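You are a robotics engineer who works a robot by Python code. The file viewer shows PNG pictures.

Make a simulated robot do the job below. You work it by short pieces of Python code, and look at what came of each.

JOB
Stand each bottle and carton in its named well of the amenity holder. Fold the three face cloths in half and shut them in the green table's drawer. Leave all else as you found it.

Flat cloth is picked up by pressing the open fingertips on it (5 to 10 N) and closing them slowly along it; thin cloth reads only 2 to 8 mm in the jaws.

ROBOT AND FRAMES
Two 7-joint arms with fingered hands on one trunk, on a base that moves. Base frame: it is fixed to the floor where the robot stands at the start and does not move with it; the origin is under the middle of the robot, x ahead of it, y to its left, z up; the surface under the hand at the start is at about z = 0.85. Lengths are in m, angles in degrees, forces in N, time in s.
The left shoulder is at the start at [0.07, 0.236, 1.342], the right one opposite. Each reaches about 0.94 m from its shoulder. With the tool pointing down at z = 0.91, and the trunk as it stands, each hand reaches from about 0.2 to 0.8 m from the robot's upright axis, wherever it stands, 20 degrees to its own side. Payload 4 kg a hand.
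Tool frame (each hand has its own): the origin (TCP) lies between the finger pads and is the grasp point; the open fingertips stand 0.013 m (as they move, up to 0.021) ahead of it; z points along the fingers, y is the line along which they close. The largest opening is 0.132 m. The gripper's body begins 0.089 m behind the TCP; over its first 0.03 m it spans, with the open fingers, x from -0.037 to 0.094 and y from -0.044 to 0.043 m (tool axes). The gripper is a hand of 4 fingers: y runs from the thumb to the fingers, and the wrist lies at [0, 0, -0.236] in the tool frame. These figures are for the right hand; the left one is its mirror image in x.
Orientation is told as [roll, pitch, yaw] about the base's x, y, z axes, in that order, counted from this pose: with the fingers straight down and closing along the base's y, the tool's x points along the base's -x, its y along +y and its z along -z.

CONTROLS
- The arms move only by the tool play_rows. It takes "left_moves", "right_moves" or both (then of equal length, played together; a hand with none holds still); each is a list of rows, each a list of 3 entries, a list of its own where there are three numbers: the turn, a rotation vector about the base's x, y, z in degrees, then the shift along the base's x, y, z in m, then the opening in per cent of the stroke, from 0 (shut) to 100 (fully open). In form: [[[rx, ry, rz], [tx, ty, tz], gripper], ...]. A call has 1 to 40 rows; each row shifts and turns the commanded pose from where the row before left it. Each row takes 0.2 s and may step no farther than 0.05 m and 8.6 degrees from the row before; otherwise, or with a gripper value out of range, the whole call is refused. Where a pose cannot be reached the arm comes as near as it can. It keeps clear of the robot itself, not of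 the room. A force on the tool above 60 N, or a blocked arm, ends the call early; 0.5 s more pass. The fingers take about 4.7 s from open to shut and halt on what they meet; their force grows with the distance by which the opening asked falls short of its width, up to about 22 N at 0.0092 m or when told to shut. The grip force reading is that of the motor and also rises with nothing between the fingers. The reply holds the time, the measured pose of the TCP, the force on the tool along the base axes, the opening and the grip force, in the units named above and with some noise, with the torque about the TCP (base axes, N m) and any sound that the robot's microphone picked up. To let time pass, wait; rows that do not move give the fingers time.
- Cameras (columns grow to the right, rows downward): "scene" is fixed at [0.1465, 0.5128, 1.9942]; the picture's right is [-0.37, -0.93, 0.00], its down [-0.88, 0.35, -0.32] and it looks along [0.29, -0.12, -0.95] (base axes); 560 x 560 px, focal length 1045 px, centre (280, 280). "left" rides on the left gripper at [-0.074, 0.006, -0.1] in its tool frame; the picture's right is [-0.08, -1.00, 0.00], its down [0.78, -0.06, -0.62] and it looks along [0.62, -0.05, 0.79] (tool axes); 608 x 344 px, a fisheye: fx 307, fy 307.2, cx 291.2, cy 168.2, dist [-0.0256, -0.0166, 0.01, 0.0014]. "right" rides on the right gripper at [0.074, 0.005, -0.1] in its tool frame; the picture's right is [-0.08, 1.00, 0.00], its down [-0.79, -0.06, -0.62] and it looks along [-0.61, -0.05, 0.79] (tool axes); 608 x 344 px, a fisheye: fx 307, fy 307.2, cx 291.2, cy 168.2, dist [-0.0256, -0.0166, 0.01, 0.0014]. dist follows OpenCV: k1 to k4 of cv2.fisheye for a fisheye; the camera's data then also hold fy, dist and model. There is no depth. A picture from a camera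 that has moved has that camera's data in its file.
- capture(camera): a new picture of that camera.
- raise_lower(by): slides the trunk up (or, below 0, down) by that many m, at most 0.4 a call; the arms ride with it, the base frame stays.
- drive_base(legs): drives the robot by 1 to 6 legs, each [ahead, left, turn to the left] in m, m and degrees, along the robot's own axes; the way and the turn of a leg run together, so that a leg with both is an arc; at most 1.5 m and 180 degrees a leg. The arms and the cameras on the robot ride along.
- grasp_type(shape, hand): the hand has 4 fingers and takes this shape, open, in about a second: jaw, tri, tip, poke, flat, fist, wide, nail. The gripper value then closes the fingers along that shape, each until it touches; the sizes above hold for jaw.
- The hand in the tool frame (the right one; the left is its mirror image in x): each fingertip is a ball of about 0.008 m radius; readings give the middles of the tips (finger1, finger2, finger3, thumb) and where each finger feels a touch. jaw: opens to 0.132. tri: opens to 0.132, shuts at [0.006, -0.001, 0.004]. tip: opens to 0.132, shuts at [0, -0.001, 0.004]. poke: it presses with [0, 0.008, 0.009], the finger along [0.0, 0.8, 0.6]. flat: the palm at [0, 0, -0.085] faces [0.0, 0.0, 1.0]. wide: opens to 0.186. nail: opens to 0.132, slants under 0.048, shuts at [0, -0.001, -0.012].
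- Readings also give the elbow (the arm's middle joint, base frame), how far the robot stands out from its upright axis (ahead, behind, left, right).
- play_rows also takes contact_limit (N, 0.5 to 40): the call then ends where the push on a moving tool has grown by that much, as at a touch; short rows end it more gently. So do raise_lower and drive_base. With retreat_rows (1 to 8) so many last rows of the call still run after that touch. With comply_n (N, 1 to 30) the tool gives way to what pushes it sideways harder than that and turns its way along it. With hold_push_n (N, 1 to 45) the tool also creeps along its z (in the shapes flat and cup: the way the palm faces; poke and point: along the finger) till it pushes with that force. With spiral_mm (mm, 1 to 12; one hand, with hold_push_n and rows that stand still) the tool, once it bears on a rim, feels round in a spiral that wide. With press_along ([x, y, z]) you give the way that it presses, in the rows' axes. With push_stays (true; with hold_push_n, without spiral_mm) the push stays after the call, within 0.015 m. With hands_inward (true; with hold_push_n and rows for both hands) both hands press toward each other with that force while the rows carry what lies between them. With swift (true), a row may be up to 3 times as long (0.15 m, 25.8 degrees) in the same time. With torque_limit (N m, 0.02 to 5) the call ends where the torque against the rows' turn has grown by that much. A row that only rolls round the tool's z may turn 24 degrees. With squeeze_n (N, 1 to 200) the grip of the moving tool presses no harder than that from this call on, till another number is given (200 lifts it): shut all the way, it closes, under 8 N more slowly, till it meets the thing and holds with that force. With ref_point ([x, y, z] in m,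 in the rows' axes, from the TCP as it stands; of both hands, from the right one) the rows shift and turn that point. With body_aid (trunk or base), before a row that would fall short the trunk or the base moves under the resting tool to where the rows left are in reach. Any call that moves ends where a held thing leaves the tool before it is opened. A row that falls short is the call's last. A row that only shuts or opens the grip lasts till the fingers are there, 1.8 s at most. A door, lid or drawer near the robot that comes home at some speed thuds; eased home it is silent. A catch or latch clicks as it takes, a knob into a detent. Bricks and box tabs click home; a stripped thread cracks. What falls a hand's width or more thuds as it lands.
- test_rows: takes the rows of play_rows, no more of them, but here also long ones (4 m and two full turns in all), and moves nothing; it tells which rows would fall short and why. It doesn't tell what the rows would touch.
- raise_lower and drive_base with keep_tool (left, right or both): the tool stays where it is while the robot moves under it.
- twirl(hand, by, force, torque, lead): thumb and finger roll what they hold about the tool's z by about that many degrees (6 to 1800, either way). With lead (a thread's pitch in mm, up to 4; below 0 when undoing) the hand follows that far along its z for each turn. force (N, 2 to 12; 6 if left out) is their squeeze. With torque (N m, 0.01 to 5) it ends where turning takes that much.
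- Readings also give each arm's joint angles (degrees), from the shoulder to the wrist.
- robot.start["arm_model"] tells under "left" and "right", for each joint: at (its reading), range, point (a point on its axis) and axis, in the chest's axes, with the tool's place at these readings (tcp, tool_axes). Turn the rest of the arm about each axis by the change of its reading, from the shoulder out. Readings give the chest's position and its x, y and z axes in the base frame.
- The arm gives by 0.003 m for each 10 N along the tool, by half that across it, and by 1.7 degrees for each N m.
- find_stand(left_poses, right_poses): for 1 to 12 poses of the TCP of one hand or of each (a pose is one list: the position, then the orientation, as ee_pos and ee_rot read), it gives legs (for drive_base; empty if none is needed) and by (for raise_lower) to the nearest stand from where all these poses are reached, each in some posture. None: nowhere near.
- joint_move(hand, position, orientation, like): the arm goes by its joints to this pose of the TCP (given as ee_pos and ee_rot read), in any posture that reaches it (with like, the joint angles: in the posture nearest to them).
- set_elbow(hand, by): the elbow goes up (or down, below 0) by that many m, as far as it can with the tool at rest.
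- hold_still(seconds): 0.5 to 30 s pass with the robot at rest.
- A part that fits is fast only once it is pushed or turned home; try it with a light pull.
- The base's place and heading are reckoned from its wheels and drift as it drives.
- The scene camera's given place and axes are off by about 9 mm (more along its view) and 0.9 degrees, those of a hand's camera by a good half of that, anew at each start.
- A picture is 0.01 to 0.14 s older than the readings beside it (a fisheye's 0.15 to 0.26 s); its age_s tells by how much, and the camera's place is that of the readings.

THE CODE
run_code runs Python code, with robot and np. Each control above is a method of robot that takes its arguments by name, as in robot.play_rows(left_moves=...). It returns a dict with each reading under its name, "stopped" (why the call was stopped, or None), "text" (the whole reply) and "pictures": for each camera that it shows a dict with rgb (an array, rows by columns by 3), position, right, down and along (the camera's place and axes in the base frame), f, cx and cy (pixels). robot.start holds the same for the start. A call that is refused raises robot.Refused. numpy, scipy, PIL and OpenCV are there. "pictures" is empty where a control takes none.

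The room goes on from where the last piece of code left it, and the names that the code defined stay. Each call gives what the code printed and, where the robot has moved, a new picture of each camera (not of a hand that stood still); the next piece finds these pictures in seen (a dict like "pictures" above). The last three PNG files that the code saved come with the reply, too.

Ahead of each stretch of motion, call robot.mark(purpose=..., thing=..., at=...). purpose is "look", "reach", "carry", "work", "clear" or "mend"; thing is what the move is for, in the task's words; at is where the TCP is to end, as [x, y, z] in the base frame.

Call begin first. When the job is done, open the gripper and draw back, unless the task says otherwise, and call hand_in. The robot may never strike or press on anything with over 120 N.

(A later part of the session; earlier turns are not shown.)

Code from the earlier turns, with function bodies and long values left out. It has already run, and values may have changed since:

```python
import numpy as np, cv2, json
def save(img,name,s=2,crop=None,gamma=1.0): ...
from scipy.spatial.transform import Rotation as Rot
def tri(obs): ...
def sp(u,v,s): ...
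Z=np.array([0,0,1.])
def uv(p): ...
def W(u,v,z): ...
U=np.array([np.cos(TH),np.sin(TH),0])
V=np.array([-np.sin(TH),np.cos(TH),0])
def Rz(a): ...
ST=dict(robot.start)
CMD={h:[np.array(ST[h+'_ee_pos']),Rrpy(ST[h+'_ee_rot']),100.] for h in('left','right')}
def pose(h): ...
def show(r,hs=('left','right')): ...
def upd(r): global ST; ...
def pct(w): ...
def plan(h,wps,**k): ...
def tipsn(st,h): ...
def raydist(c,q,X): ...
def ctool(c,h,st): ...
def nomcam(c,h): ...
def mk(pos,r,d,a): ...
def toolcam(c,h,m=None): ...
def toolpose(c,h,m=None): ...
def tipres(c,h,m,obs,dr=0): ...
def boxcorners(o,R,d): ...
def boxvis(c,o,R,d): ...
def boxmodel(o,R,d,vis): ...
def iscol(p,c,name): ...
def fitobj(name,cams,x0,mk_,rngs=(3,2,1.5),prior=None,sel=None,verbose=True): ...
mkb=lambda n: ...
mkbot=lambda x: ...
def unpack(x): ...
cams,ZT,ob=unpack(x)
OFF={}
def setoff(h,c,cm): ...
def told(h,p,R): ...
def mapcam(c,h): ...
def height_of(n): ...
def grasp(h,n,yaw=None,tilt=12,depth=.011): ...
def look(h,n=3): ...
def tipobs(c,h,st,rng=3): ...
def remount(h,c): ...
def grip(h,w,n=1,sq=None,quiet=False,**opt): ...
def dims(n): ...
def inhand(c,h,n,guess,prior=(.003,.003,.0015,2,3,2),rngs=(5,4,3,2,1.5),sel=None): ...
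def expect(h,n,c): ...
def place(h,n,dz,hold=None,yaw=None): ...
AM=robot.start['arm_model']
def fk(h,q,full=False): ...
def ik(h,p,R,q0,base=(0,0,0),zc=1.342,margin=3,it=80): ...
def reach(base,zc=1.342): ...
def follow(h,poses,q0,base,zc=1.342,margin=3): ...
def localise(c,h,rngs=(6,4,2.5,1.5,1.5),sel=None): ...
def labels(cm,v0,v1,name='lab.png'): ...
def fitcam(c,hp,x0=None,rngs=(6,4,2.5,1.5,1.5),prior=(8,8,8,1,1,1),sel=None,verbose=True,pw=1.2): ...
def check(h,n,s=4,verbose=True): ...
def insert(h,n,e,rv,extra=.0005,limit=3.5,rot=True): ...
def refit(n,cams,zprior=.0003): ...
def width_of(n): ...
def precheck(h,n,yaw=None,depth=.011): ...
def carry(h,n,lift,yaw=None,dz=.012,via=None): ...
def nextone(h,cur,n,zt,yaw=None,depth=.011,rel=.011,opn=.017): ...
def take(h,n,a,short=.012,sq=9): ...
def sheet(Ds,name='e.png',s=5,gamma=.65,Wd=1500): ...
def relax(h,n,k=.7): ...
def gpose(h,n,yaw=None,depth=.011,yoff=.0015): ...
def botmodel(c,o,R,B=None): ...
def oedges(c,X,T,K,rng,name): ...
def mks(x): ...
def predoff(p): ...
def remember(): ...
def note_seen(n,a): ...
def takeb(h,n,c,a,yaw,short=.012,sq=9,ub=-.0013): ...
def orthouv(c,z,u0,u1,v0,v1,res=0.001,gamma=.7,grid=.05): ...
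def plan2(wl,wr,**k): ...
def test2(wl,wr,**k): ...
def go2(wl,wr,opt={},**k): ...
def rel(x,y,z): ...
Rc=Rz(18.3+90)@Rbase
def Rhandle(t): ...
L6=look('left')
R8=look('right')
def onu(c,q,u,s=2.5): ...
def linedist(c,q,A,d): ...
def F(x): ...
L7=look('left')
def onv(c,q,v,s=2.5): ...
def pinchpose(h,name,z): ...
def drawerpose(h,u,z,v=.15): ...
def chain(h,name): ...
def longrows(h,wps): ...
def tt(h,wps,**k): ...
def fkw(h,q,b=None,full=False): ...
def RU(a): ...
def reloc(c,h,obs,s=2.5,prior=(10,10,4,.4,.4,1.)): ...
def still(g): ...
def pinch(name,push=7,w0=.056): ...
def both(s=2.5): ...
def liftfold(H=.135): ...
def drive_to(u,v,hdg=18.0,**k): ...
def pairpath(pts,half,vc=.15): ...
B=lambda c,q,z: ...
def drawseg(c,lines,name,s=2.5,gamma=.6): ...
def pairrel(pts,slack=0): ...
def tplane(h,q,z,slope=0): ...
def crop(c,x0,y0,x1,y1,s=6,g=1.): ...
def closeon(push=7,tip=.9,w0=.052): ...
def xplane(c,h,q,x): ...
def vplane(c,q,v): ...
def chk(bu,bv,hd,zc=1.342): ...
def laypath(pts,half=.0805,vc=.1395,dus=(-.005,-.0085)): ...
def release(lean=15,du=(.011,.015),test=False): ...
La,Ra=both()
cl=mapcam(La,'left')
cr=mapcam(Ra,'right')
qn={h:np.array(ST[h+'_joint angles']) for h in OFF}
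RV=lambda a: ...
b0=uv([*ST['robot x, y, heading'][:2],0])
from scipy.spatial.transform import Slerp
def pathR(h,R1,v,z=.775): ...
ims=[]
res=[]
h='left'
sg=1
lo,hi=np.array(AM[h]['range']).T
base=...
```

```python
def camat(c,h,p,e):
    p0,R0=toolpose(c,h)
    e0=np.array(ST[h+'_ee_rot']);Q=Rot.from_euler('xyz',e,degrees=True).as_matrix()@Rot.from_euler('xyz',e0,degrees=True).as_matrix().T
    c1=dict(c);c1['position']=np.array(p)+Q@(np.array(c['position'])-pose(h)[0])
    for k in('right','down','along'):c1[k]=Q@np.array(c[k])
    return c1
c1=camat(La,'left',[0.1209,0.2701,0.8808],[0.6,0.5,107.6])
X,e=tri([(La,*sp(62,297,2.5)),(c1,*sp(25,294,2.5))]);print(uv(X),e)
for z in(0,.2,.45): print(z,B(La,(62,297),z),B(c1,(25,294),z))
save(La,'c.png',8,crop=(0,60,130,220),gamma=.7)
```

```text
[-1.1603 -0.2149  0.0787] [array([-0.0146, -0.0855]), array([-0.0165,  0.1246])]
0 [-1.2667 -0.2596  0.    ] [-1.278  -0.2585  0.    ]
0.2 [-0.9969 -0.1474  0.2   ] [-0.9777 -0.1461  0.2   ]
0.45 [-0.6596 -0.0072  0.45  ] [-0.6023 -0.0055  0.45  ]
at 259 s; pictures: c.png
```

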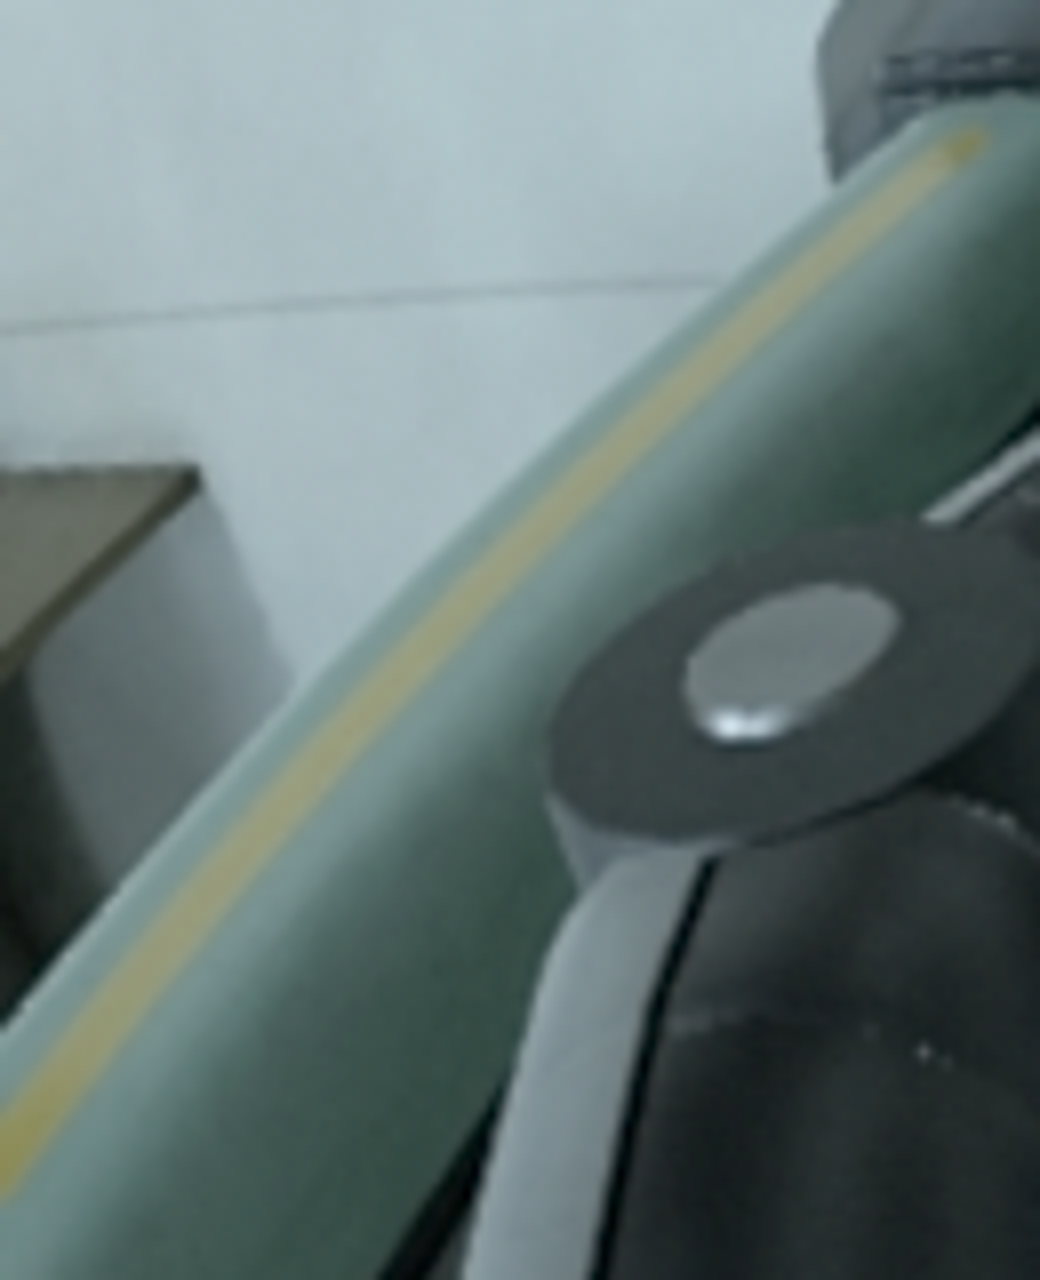

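```python
robot.mark(purpose='reach',thing="green table's drawer",at=W(-.04,.29,.76).tolist())
r=drive_to(b0[0]-.22,b0[1]+.05,17.5)
for h in CMD: CMD[h][0],CMD[h][1]=pose(h)
La,Ra=both()
Rp=RV(-45)@RU(-12)@Rz(20)@Rc
pts=np.array([[0,-.01,.004],[.023,.008,.005],[-.023,.008,.005]]);print('tips',[(uv(Rp@p)+[.008,0,0]).round(4) for p in pts])
print('outline',[uv(Rp@np.array(p)).round(4) for p in ([.01,-.028,-.017],[-.01,-.028,-.017],[.011,-.054,-.044],[-.011,-.054,-.044],[0,-.06,-.07],[-.094,-.044,-.089],[.037,-.044,-.089],[.034,.05,-.045],[-.034,.05,-.045])])
w1=[told('left',W(-.085,.285,.775),Rp)+(0,),told('left',W(-.048,.285,.76),Rp)+(0,)]
print(tt('left',w1+[told('left',W(.23,.285,.76),Rp)+(0,)]))
```

```text
t 260.4 stopped: None
left pos [-0.2257  0.2117  0.8863] uv [-0.1478  0.2719  0.8863] rot [0.4, 0.2, 107.9] F [0.0, 0.4, -0.2] T [-0.06, 0.04, 0.0] w 0.0237 gf 0.0 j [85.9, 68.9, -119.6, 134.2, -65.9, -23.2, -29.2]
right pos [-0.1783  0.0584  0.8897] uv [-0.1509  0.1114  0.8897] rot [-0.2, -0.2, 108.5] F [-0.2, -0.3, 0.1] T [0.06, -0.01, 0.0] w 0.026 gf 0.0 j [83.2, -16.2, -109.9, 96.0, -72.4, -8.6, 21.2]
base uv [-0.4494 -0.0338  0.    ] 17.7 [0.46, 0.29, 0.63, 0.3]
tips [array([0.0179, 0.0025, 0.0034]), array([ 0.0081, -0.0249,  0.0004]), array([ 0.0034,  0.0174, -0.0171])]
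outline [array([0.0093, 0.0037, 0.0328]), array([0.0072, 0.0221, 0.0252]), array([0.0093, 0.0171, 0.0678]), array([0.007 , 0.0373, 0.0594]), array([-0.0055,  0.0346,  0.0853]), array([-0.0399,  0.1196,  0.0529]), array([-0.0263, -0.0008,  0.1026]), array([-0.0633, -0.0386,  0.0133]), array([-0.0704,  0.0239, -0.0125])]
18 every row is in reach
every row is in reach
at 260 s; pictures: scene, right, left, l.png, r.png
```

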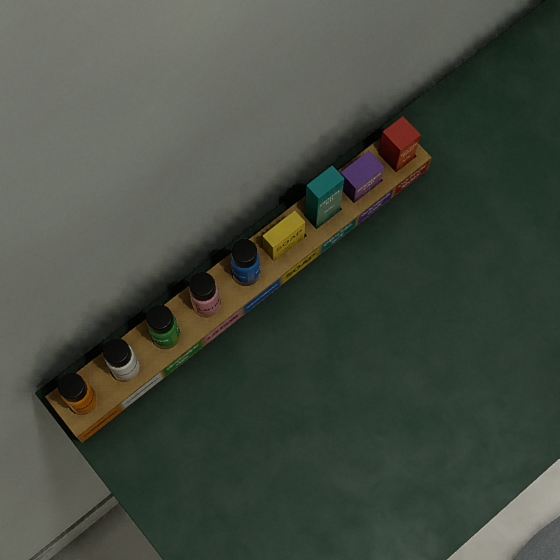

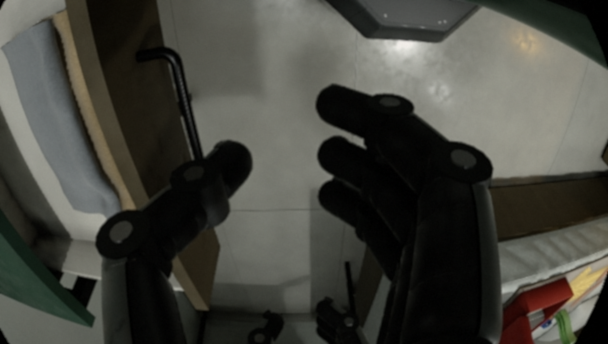

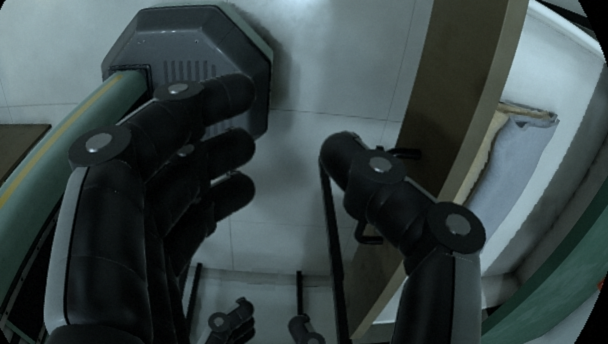

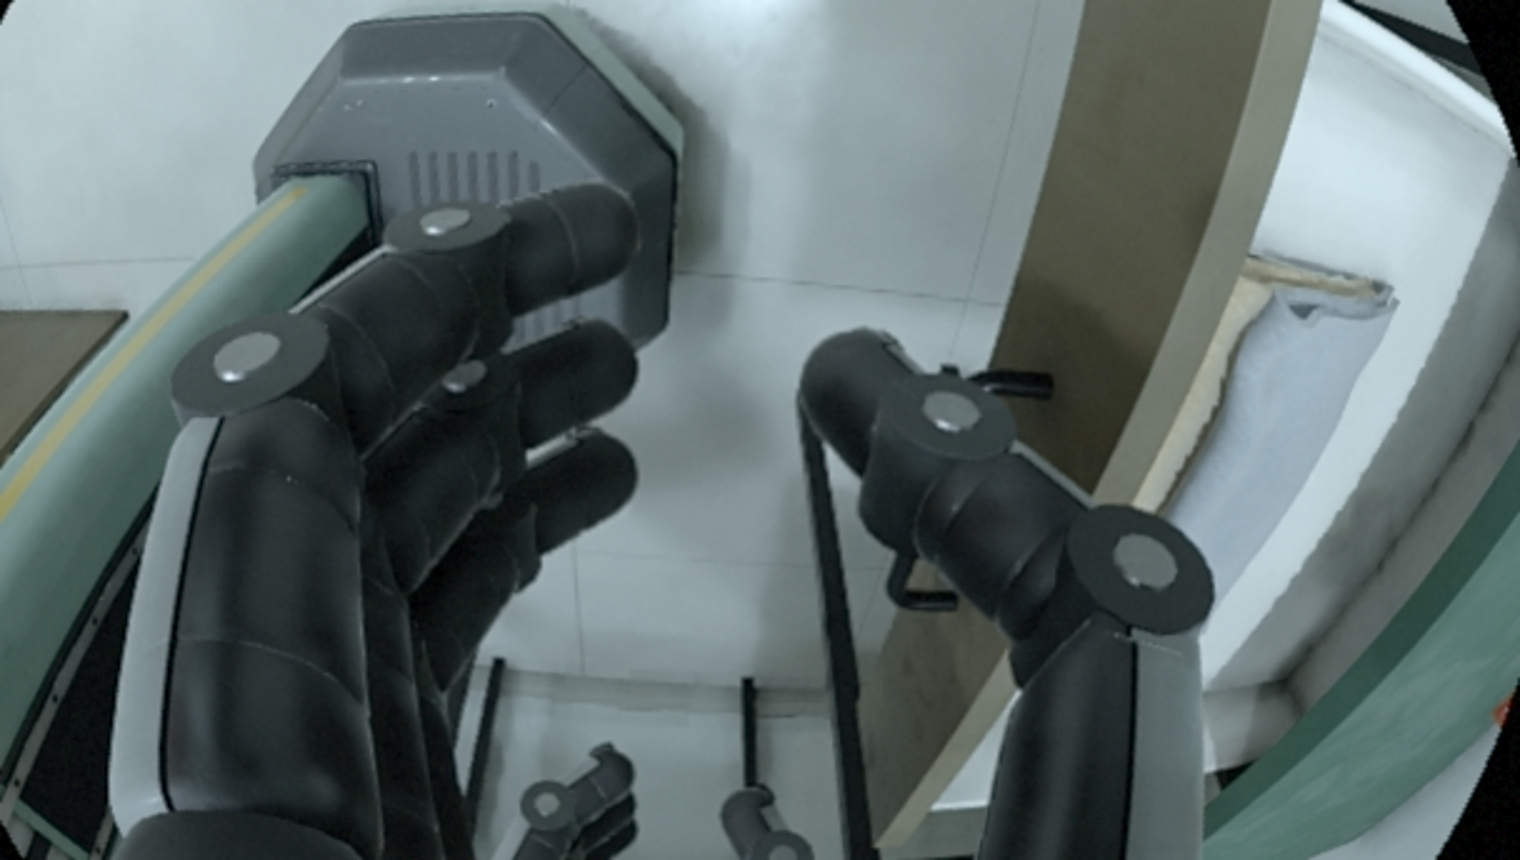

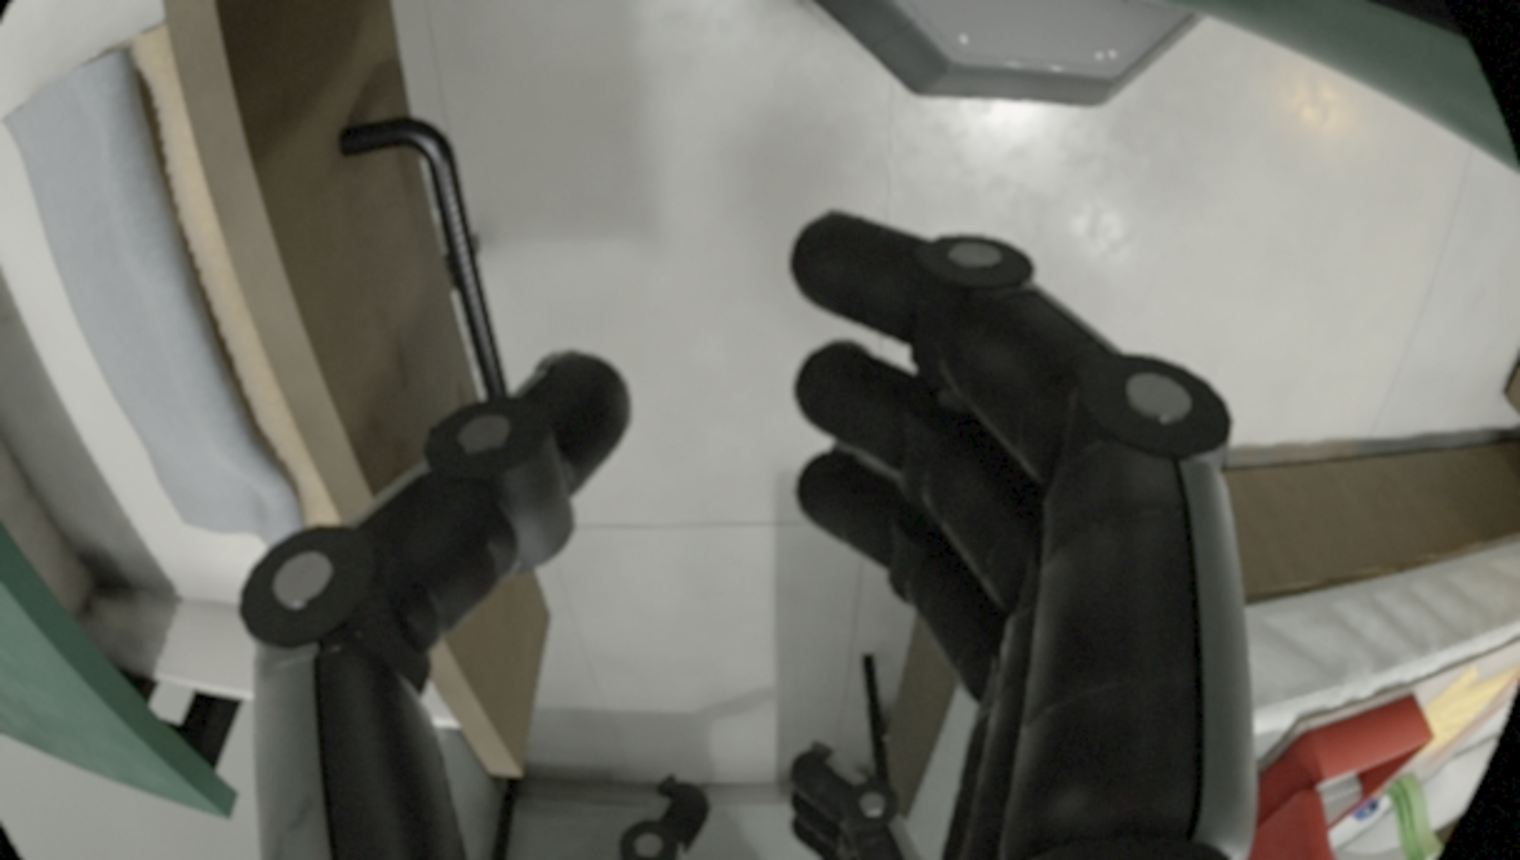

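```python
cl=mapcam(La,'left');cr=mapcam(Ra,'right')
print('panel top outer L',[B(cl,q,.82).round(4) for q in [(1270,10),(1208,230),(1095,490),(878,848)]],'R',[B(cr,q,.82).round(4) for q in [(218,10),(290,280),(522,777)]])
print('panel bottom outer L',[B(cl,q,.72).round(4) for q in [(1083,10),(1030,235)]],'R',[B(cr,q,.72).round(4) for q in [(390,10),(550,620)]])
print('post feet',B(cl,(1052,387),.77),B(cl,(955,600),.77),B(cr,(345,142),.77))
print('table edge',[B(cl,q,ZT).round(4) for q in [(1500,570),(1290,790)]],[B(cr,q,ZT).round(4) for q in [(20,610),(229,817)]])
```

```text
panel top outer L [array([-0.0116,  0.3649,  0.82  ]), array([-0.0116,  0.2997,  0.82  ]), array([-0.013 ,  0.2048,  0.82  ]), array([-0.0116, -0.1096,  0.82  ])] R [array([-0.0231,  0.0408,  0.82  ]), array([-0.0228,  0.1198,  0.82  ]), array([-0.0181,  0.4034,  0.82  ])]
panel bottom outer L [array([-0.0166,  0.344 ,  0.72  ]), array([-0.0163,  0.2496,  0.72  ])] R [array([-0.0247,  0.0596,  0.72  ]), array([-0.0203,  0.3943,  0.72  ])]
post feet [-0.0134  0.2107  0.77  ] [-0.0167  0.0878  0.77  ] [-0.0233  0.096   0.77  ]
table edge [array([0.2825, 0.1818, 0.8535]), array([ 0.2829, -0.0455,  0.8535])] [array([0.2289, 0.2522, 0.8535]), array([0.2233, 0.475 , 0.8535])]
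at 260 s; pictures: none, as the robot has not moved
```

```python
w1=[told('left',W(-.095,.285,.785),Rp)+(pct(.004),),told('left',W(-.058,.285,.76),Rp)+(pct(.004),)]
rows,ps=plan('left',w1,step=.025,astep=6,blend=.02)
print(len(rows))
steps=[.008,.006,.005,.005,.006,.009,.013]+[.018]*9+[.014,.011,.008]
print(sum(steps)-.058)
push=[[[0,0,0],(U*s).tolist(),pct(.004)] for s in steps]
t=robot.test_rows(left_moves=rows+push)['text'].split('\nleft fingertips')[0];print(t)
if 'every row' in t:
    r=upd(robot.play_rows(left_moves=rows));show(r,('left',))
    if not r['stopped']:
        robot.mark(purpose='work',thing="green table's drawer",at=W(.222,.285,.76).tolist())
        r=upd(robot.play_rows(left_moves=push));show(r,('left',))
    CMD['left']=[*pose('left'),pct(.004)]
La,Ra=both()
```

```text
11
0.189
every row is in reach
t 262.9 stopped: None
left pos [-0.142   0.2385  0.7544] uv [-0.0599  0.271   0.7544] rot [-40.7, 22.5, 114.3] F [-0.2, 0.7, -0.2] T [-0.09, -0.04, -0.09] w 0.0034 gf 0.1 j [38.4, 66.9, -120.2, 107.4, 39.6, -24.7, -83.6]
  | left joints allow a turn about the tool's z of: [90.0, -260.0]
t 267.1 stopped: None
left pos [0.0912 0.3158 0.753 ] uv [0.1857 0.2712 0.753 ] rot [-40.5, 22.3, 114.3] F [-2.5, -1.3, -0.3] T [-0.06, -0.02, -0.08] w 0.0044 gf 0.1 j [55.1, 50.3, -109.3, 77.6, 6.7, -14.5, -60.8]
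  | left_touch: [-, -, -, [0.0046, -0.0166, 0.0103]]
  | left joints allow a turn about the tool's z of: [130.0, -350.0]
at 267 s; pictures: scene, right, left, l.png, r.png
```

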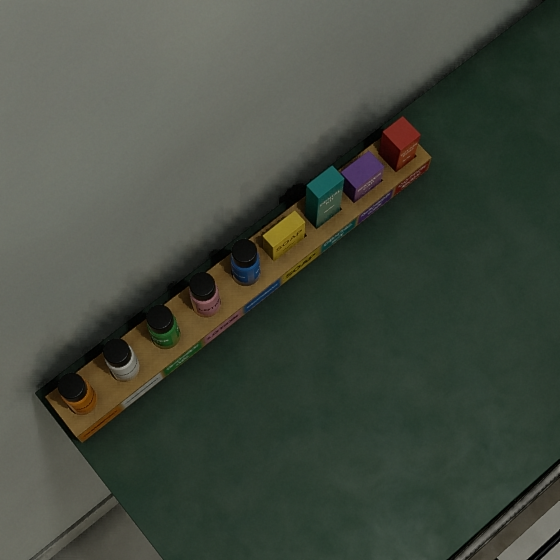

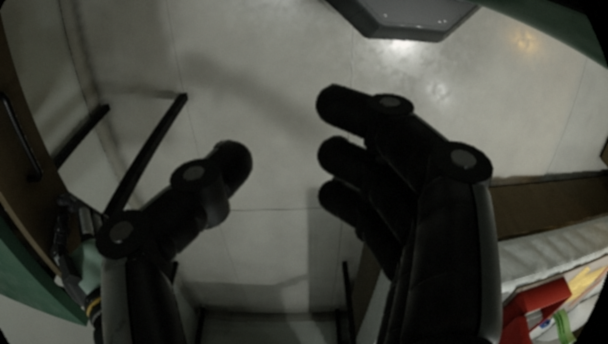

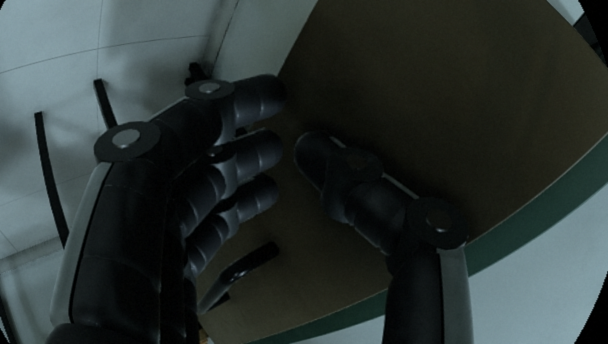

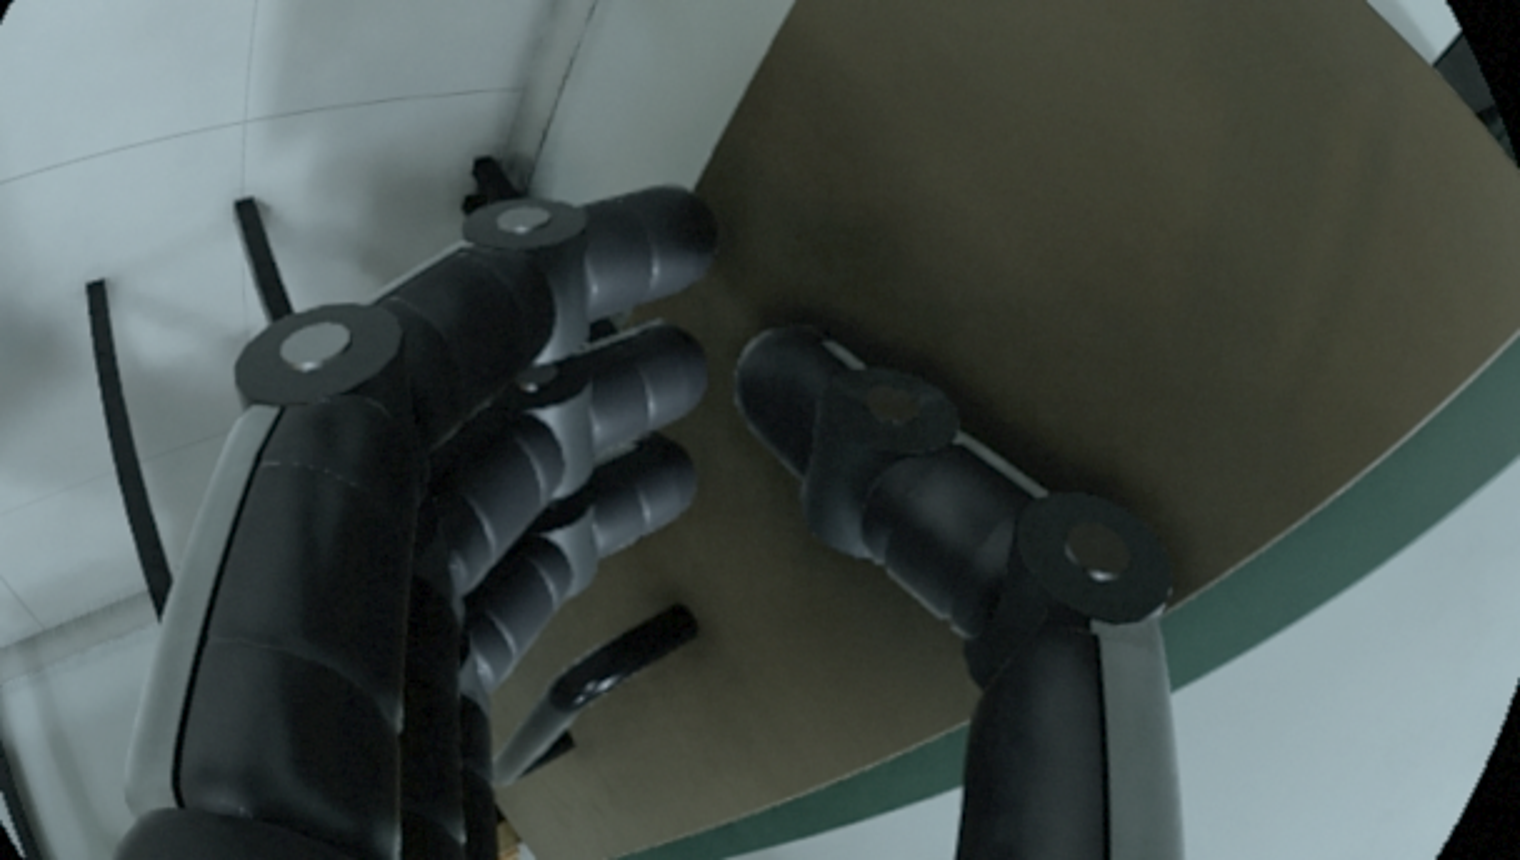

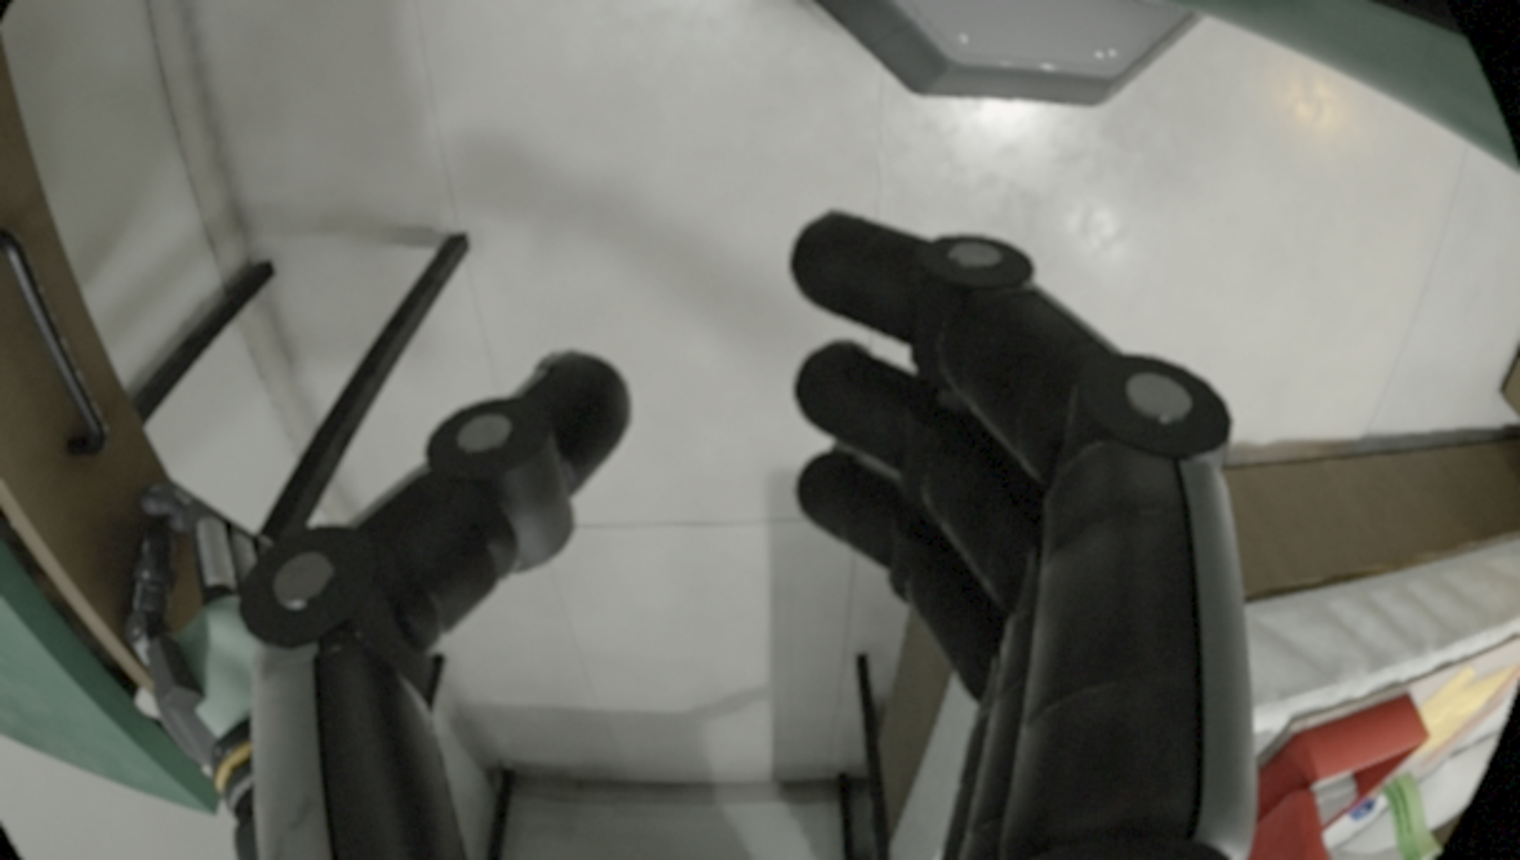

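```python
rows=[[[0,0,0],(U*.004).tolist(),pct(.004)]]*15
r=upd(robot.play_rows(left_moves=rows,contact_limit=6));show(r,('left',));print(r['text'][:300])
CMD['left']=[*pose('left'),pct(.004)]
La,Ra=both()
```

```text
t 269.9 stopped: stopped in row 11 (left hand): the force on the tool changed by as much as was asked; the commanded pose now lies on the row's line, as far along as the tool got
left pos [0.1235 0.3273 0.7529] uv [0.22   0.272  0.7529] rot [-40.6, 22.3, 114.2] F [-4.0, -1.5, -0.4] T [-0.04, -0.04, -0.06] w 0.0046 gf 0.1 j [55.8, 46.4, -107.5, 70.3, 3.7, -10.9, -59.4]
  | left_touch: [-, -, -, [0.0035, -0.0183, 0.0089]]
  | left joints allow a turn about the tool's z of: [130.0, -350.0]
  | heard: thud
  | stopped in row 11 (left hand): the force on the tool changed by as much as was asked; the commanded pose now lies on the row's line, as far along as the tool got
time: 269.9
left_ee_pos: [0.1235, 0.3273, 0.7529]
left_ee_rot: [-40.6, 22.3, 114.2]
left_ft_force: [-4.0, -1.5, -0.4]
left_wrist_torque: [-0.04, -0.04, -0.06]
left_gripper_width: 0.0046
left_gripper_force: 0.1
left_shape: jaw
left_fingertips: [[-0.0227, 0.0104, 0.0049], [0.0001, 0.0106, 0.0047], [0.
at 270 s; pictures: scene, left, l.png, r.png
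```

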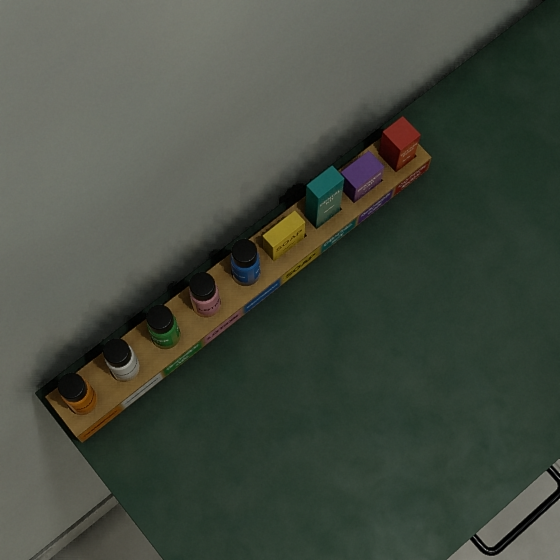

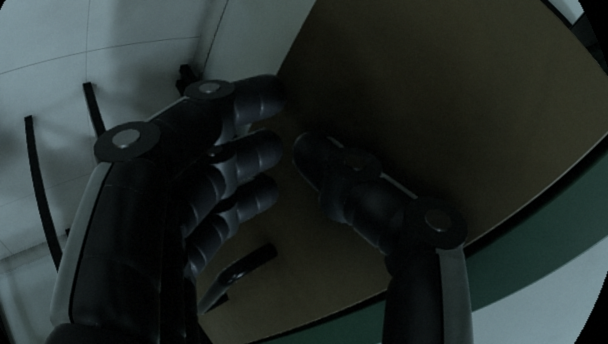

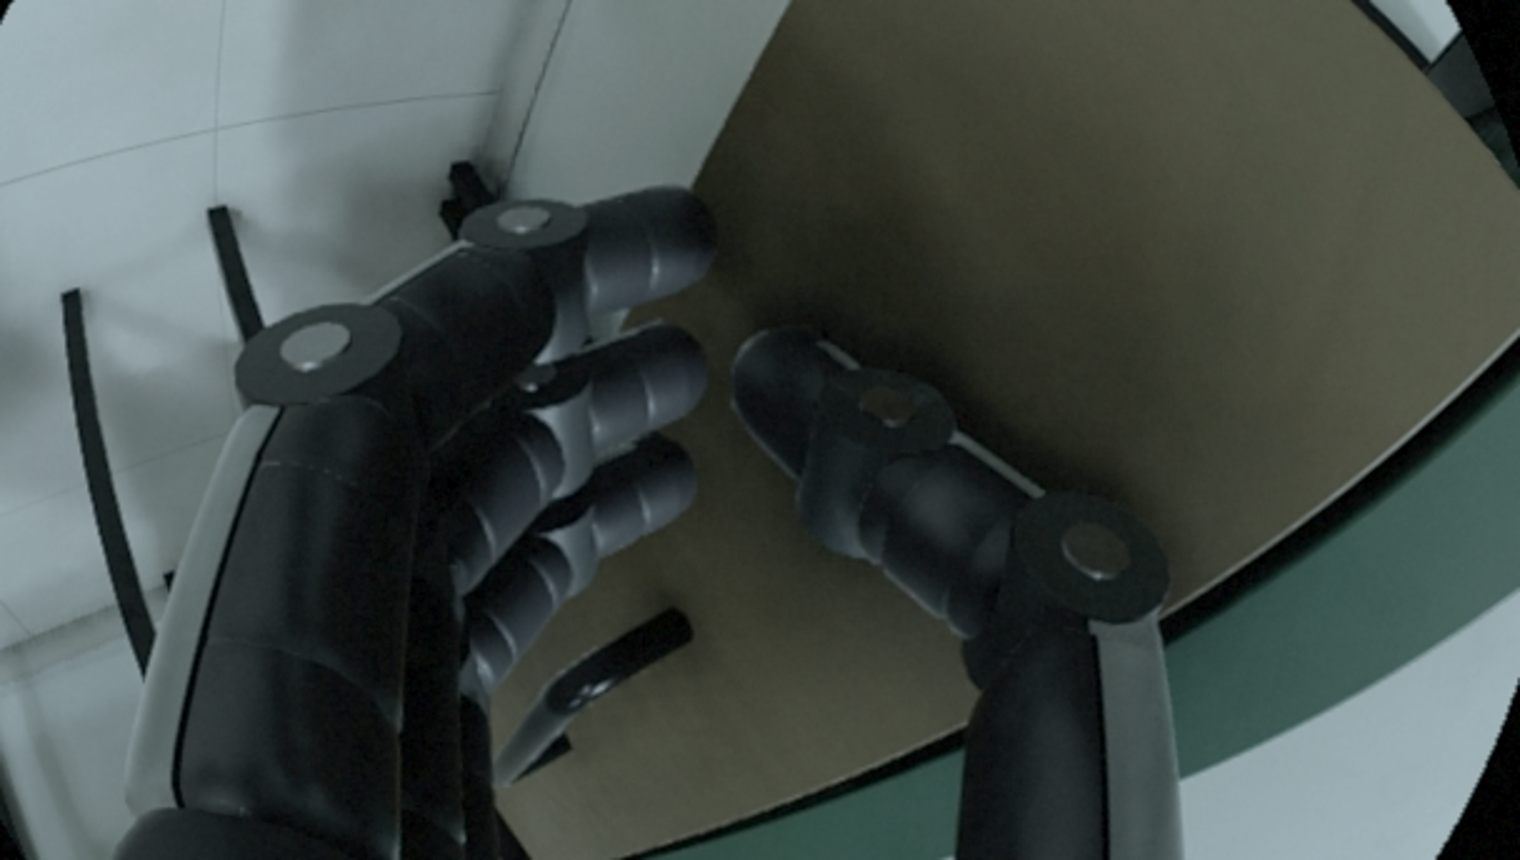

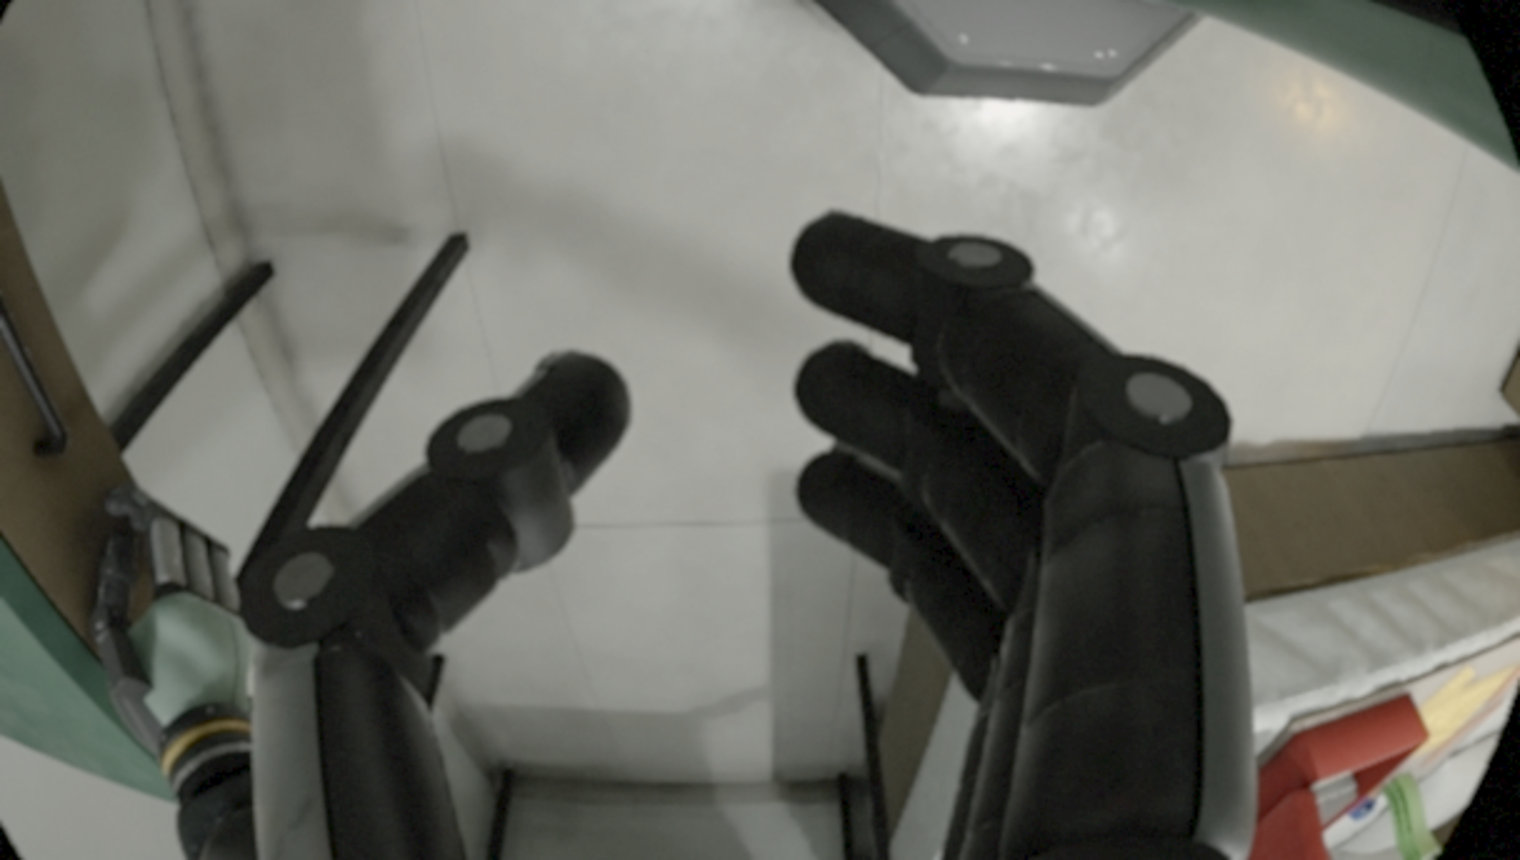

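```python
robot.mark(purpose='clear',thing="green table's drawer",at=W(.06,.285,.82).tolist())
d=[.006,.012,.018,.022,.022,.022,.02,.016,.012,.008]
ws=[.004,.012,.024,.036,.048,.06,.07,.08,.08,.08]
lr=[[[0,0,0],(-U*x+Z*(x*.45 if i>1 else 0)).tolist(),pct(w)] for i,(x,w) in enumerate(zip(d,ws))]
rr=[[[0,0,0],[0,0,0],pct(max(.026,w))] for w in ws]
r=upd(robot.play_rows(left_moves=lr,right_moves=rr));show(r)
S=look('scene');S00=robot.start['pictures']['scene']
save(np.hstack([S00['rgb'],S['rgb']]),'s.png',1.4,gamma=.7)
save(np.hstack([S00['rgb'][430:,420:],S['rgb'][430:,420:]]),'c.png',5,gamma=.7)
save(S,'d.png',3.4,crop=(20,100,450,460),gamma=.65)
```

```text
t 272.4 stopped: None
left pos [-0.0243  0.2776  0.8171] uv [0.0641 0.2712 0.8171] rot [-40.7, 22.4, 114.3] F [-0.2, 0.6, 0.2] T [-0.07, 0.02, -0.09] w 0.0718 gf 0.0 j [54.2, 69.1, -112.1, 108.1, 13.6, -26.2, -70.8]
right pos [-0.175   0.0583  0.8887] uv [-0.1478  0.1103  0.8887] rot [0.1, -0.3, 108.5] F [-0.2, 0.1, 0.4] T [-0.02, -0.04, 0.0] w 0.0788 gf 0.0 j [83.2, -16.3, -109.8, 96.2, -72.6, -8.6, 21.6]
  | left joints allow a turn about the tool's z of: [110.0, -250.0]
  | right joints allow a turn about the tool's z of: [150.0, -200.0]
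at 272 s; pictures: scene, right, left, s.png, c.png, d.png
```

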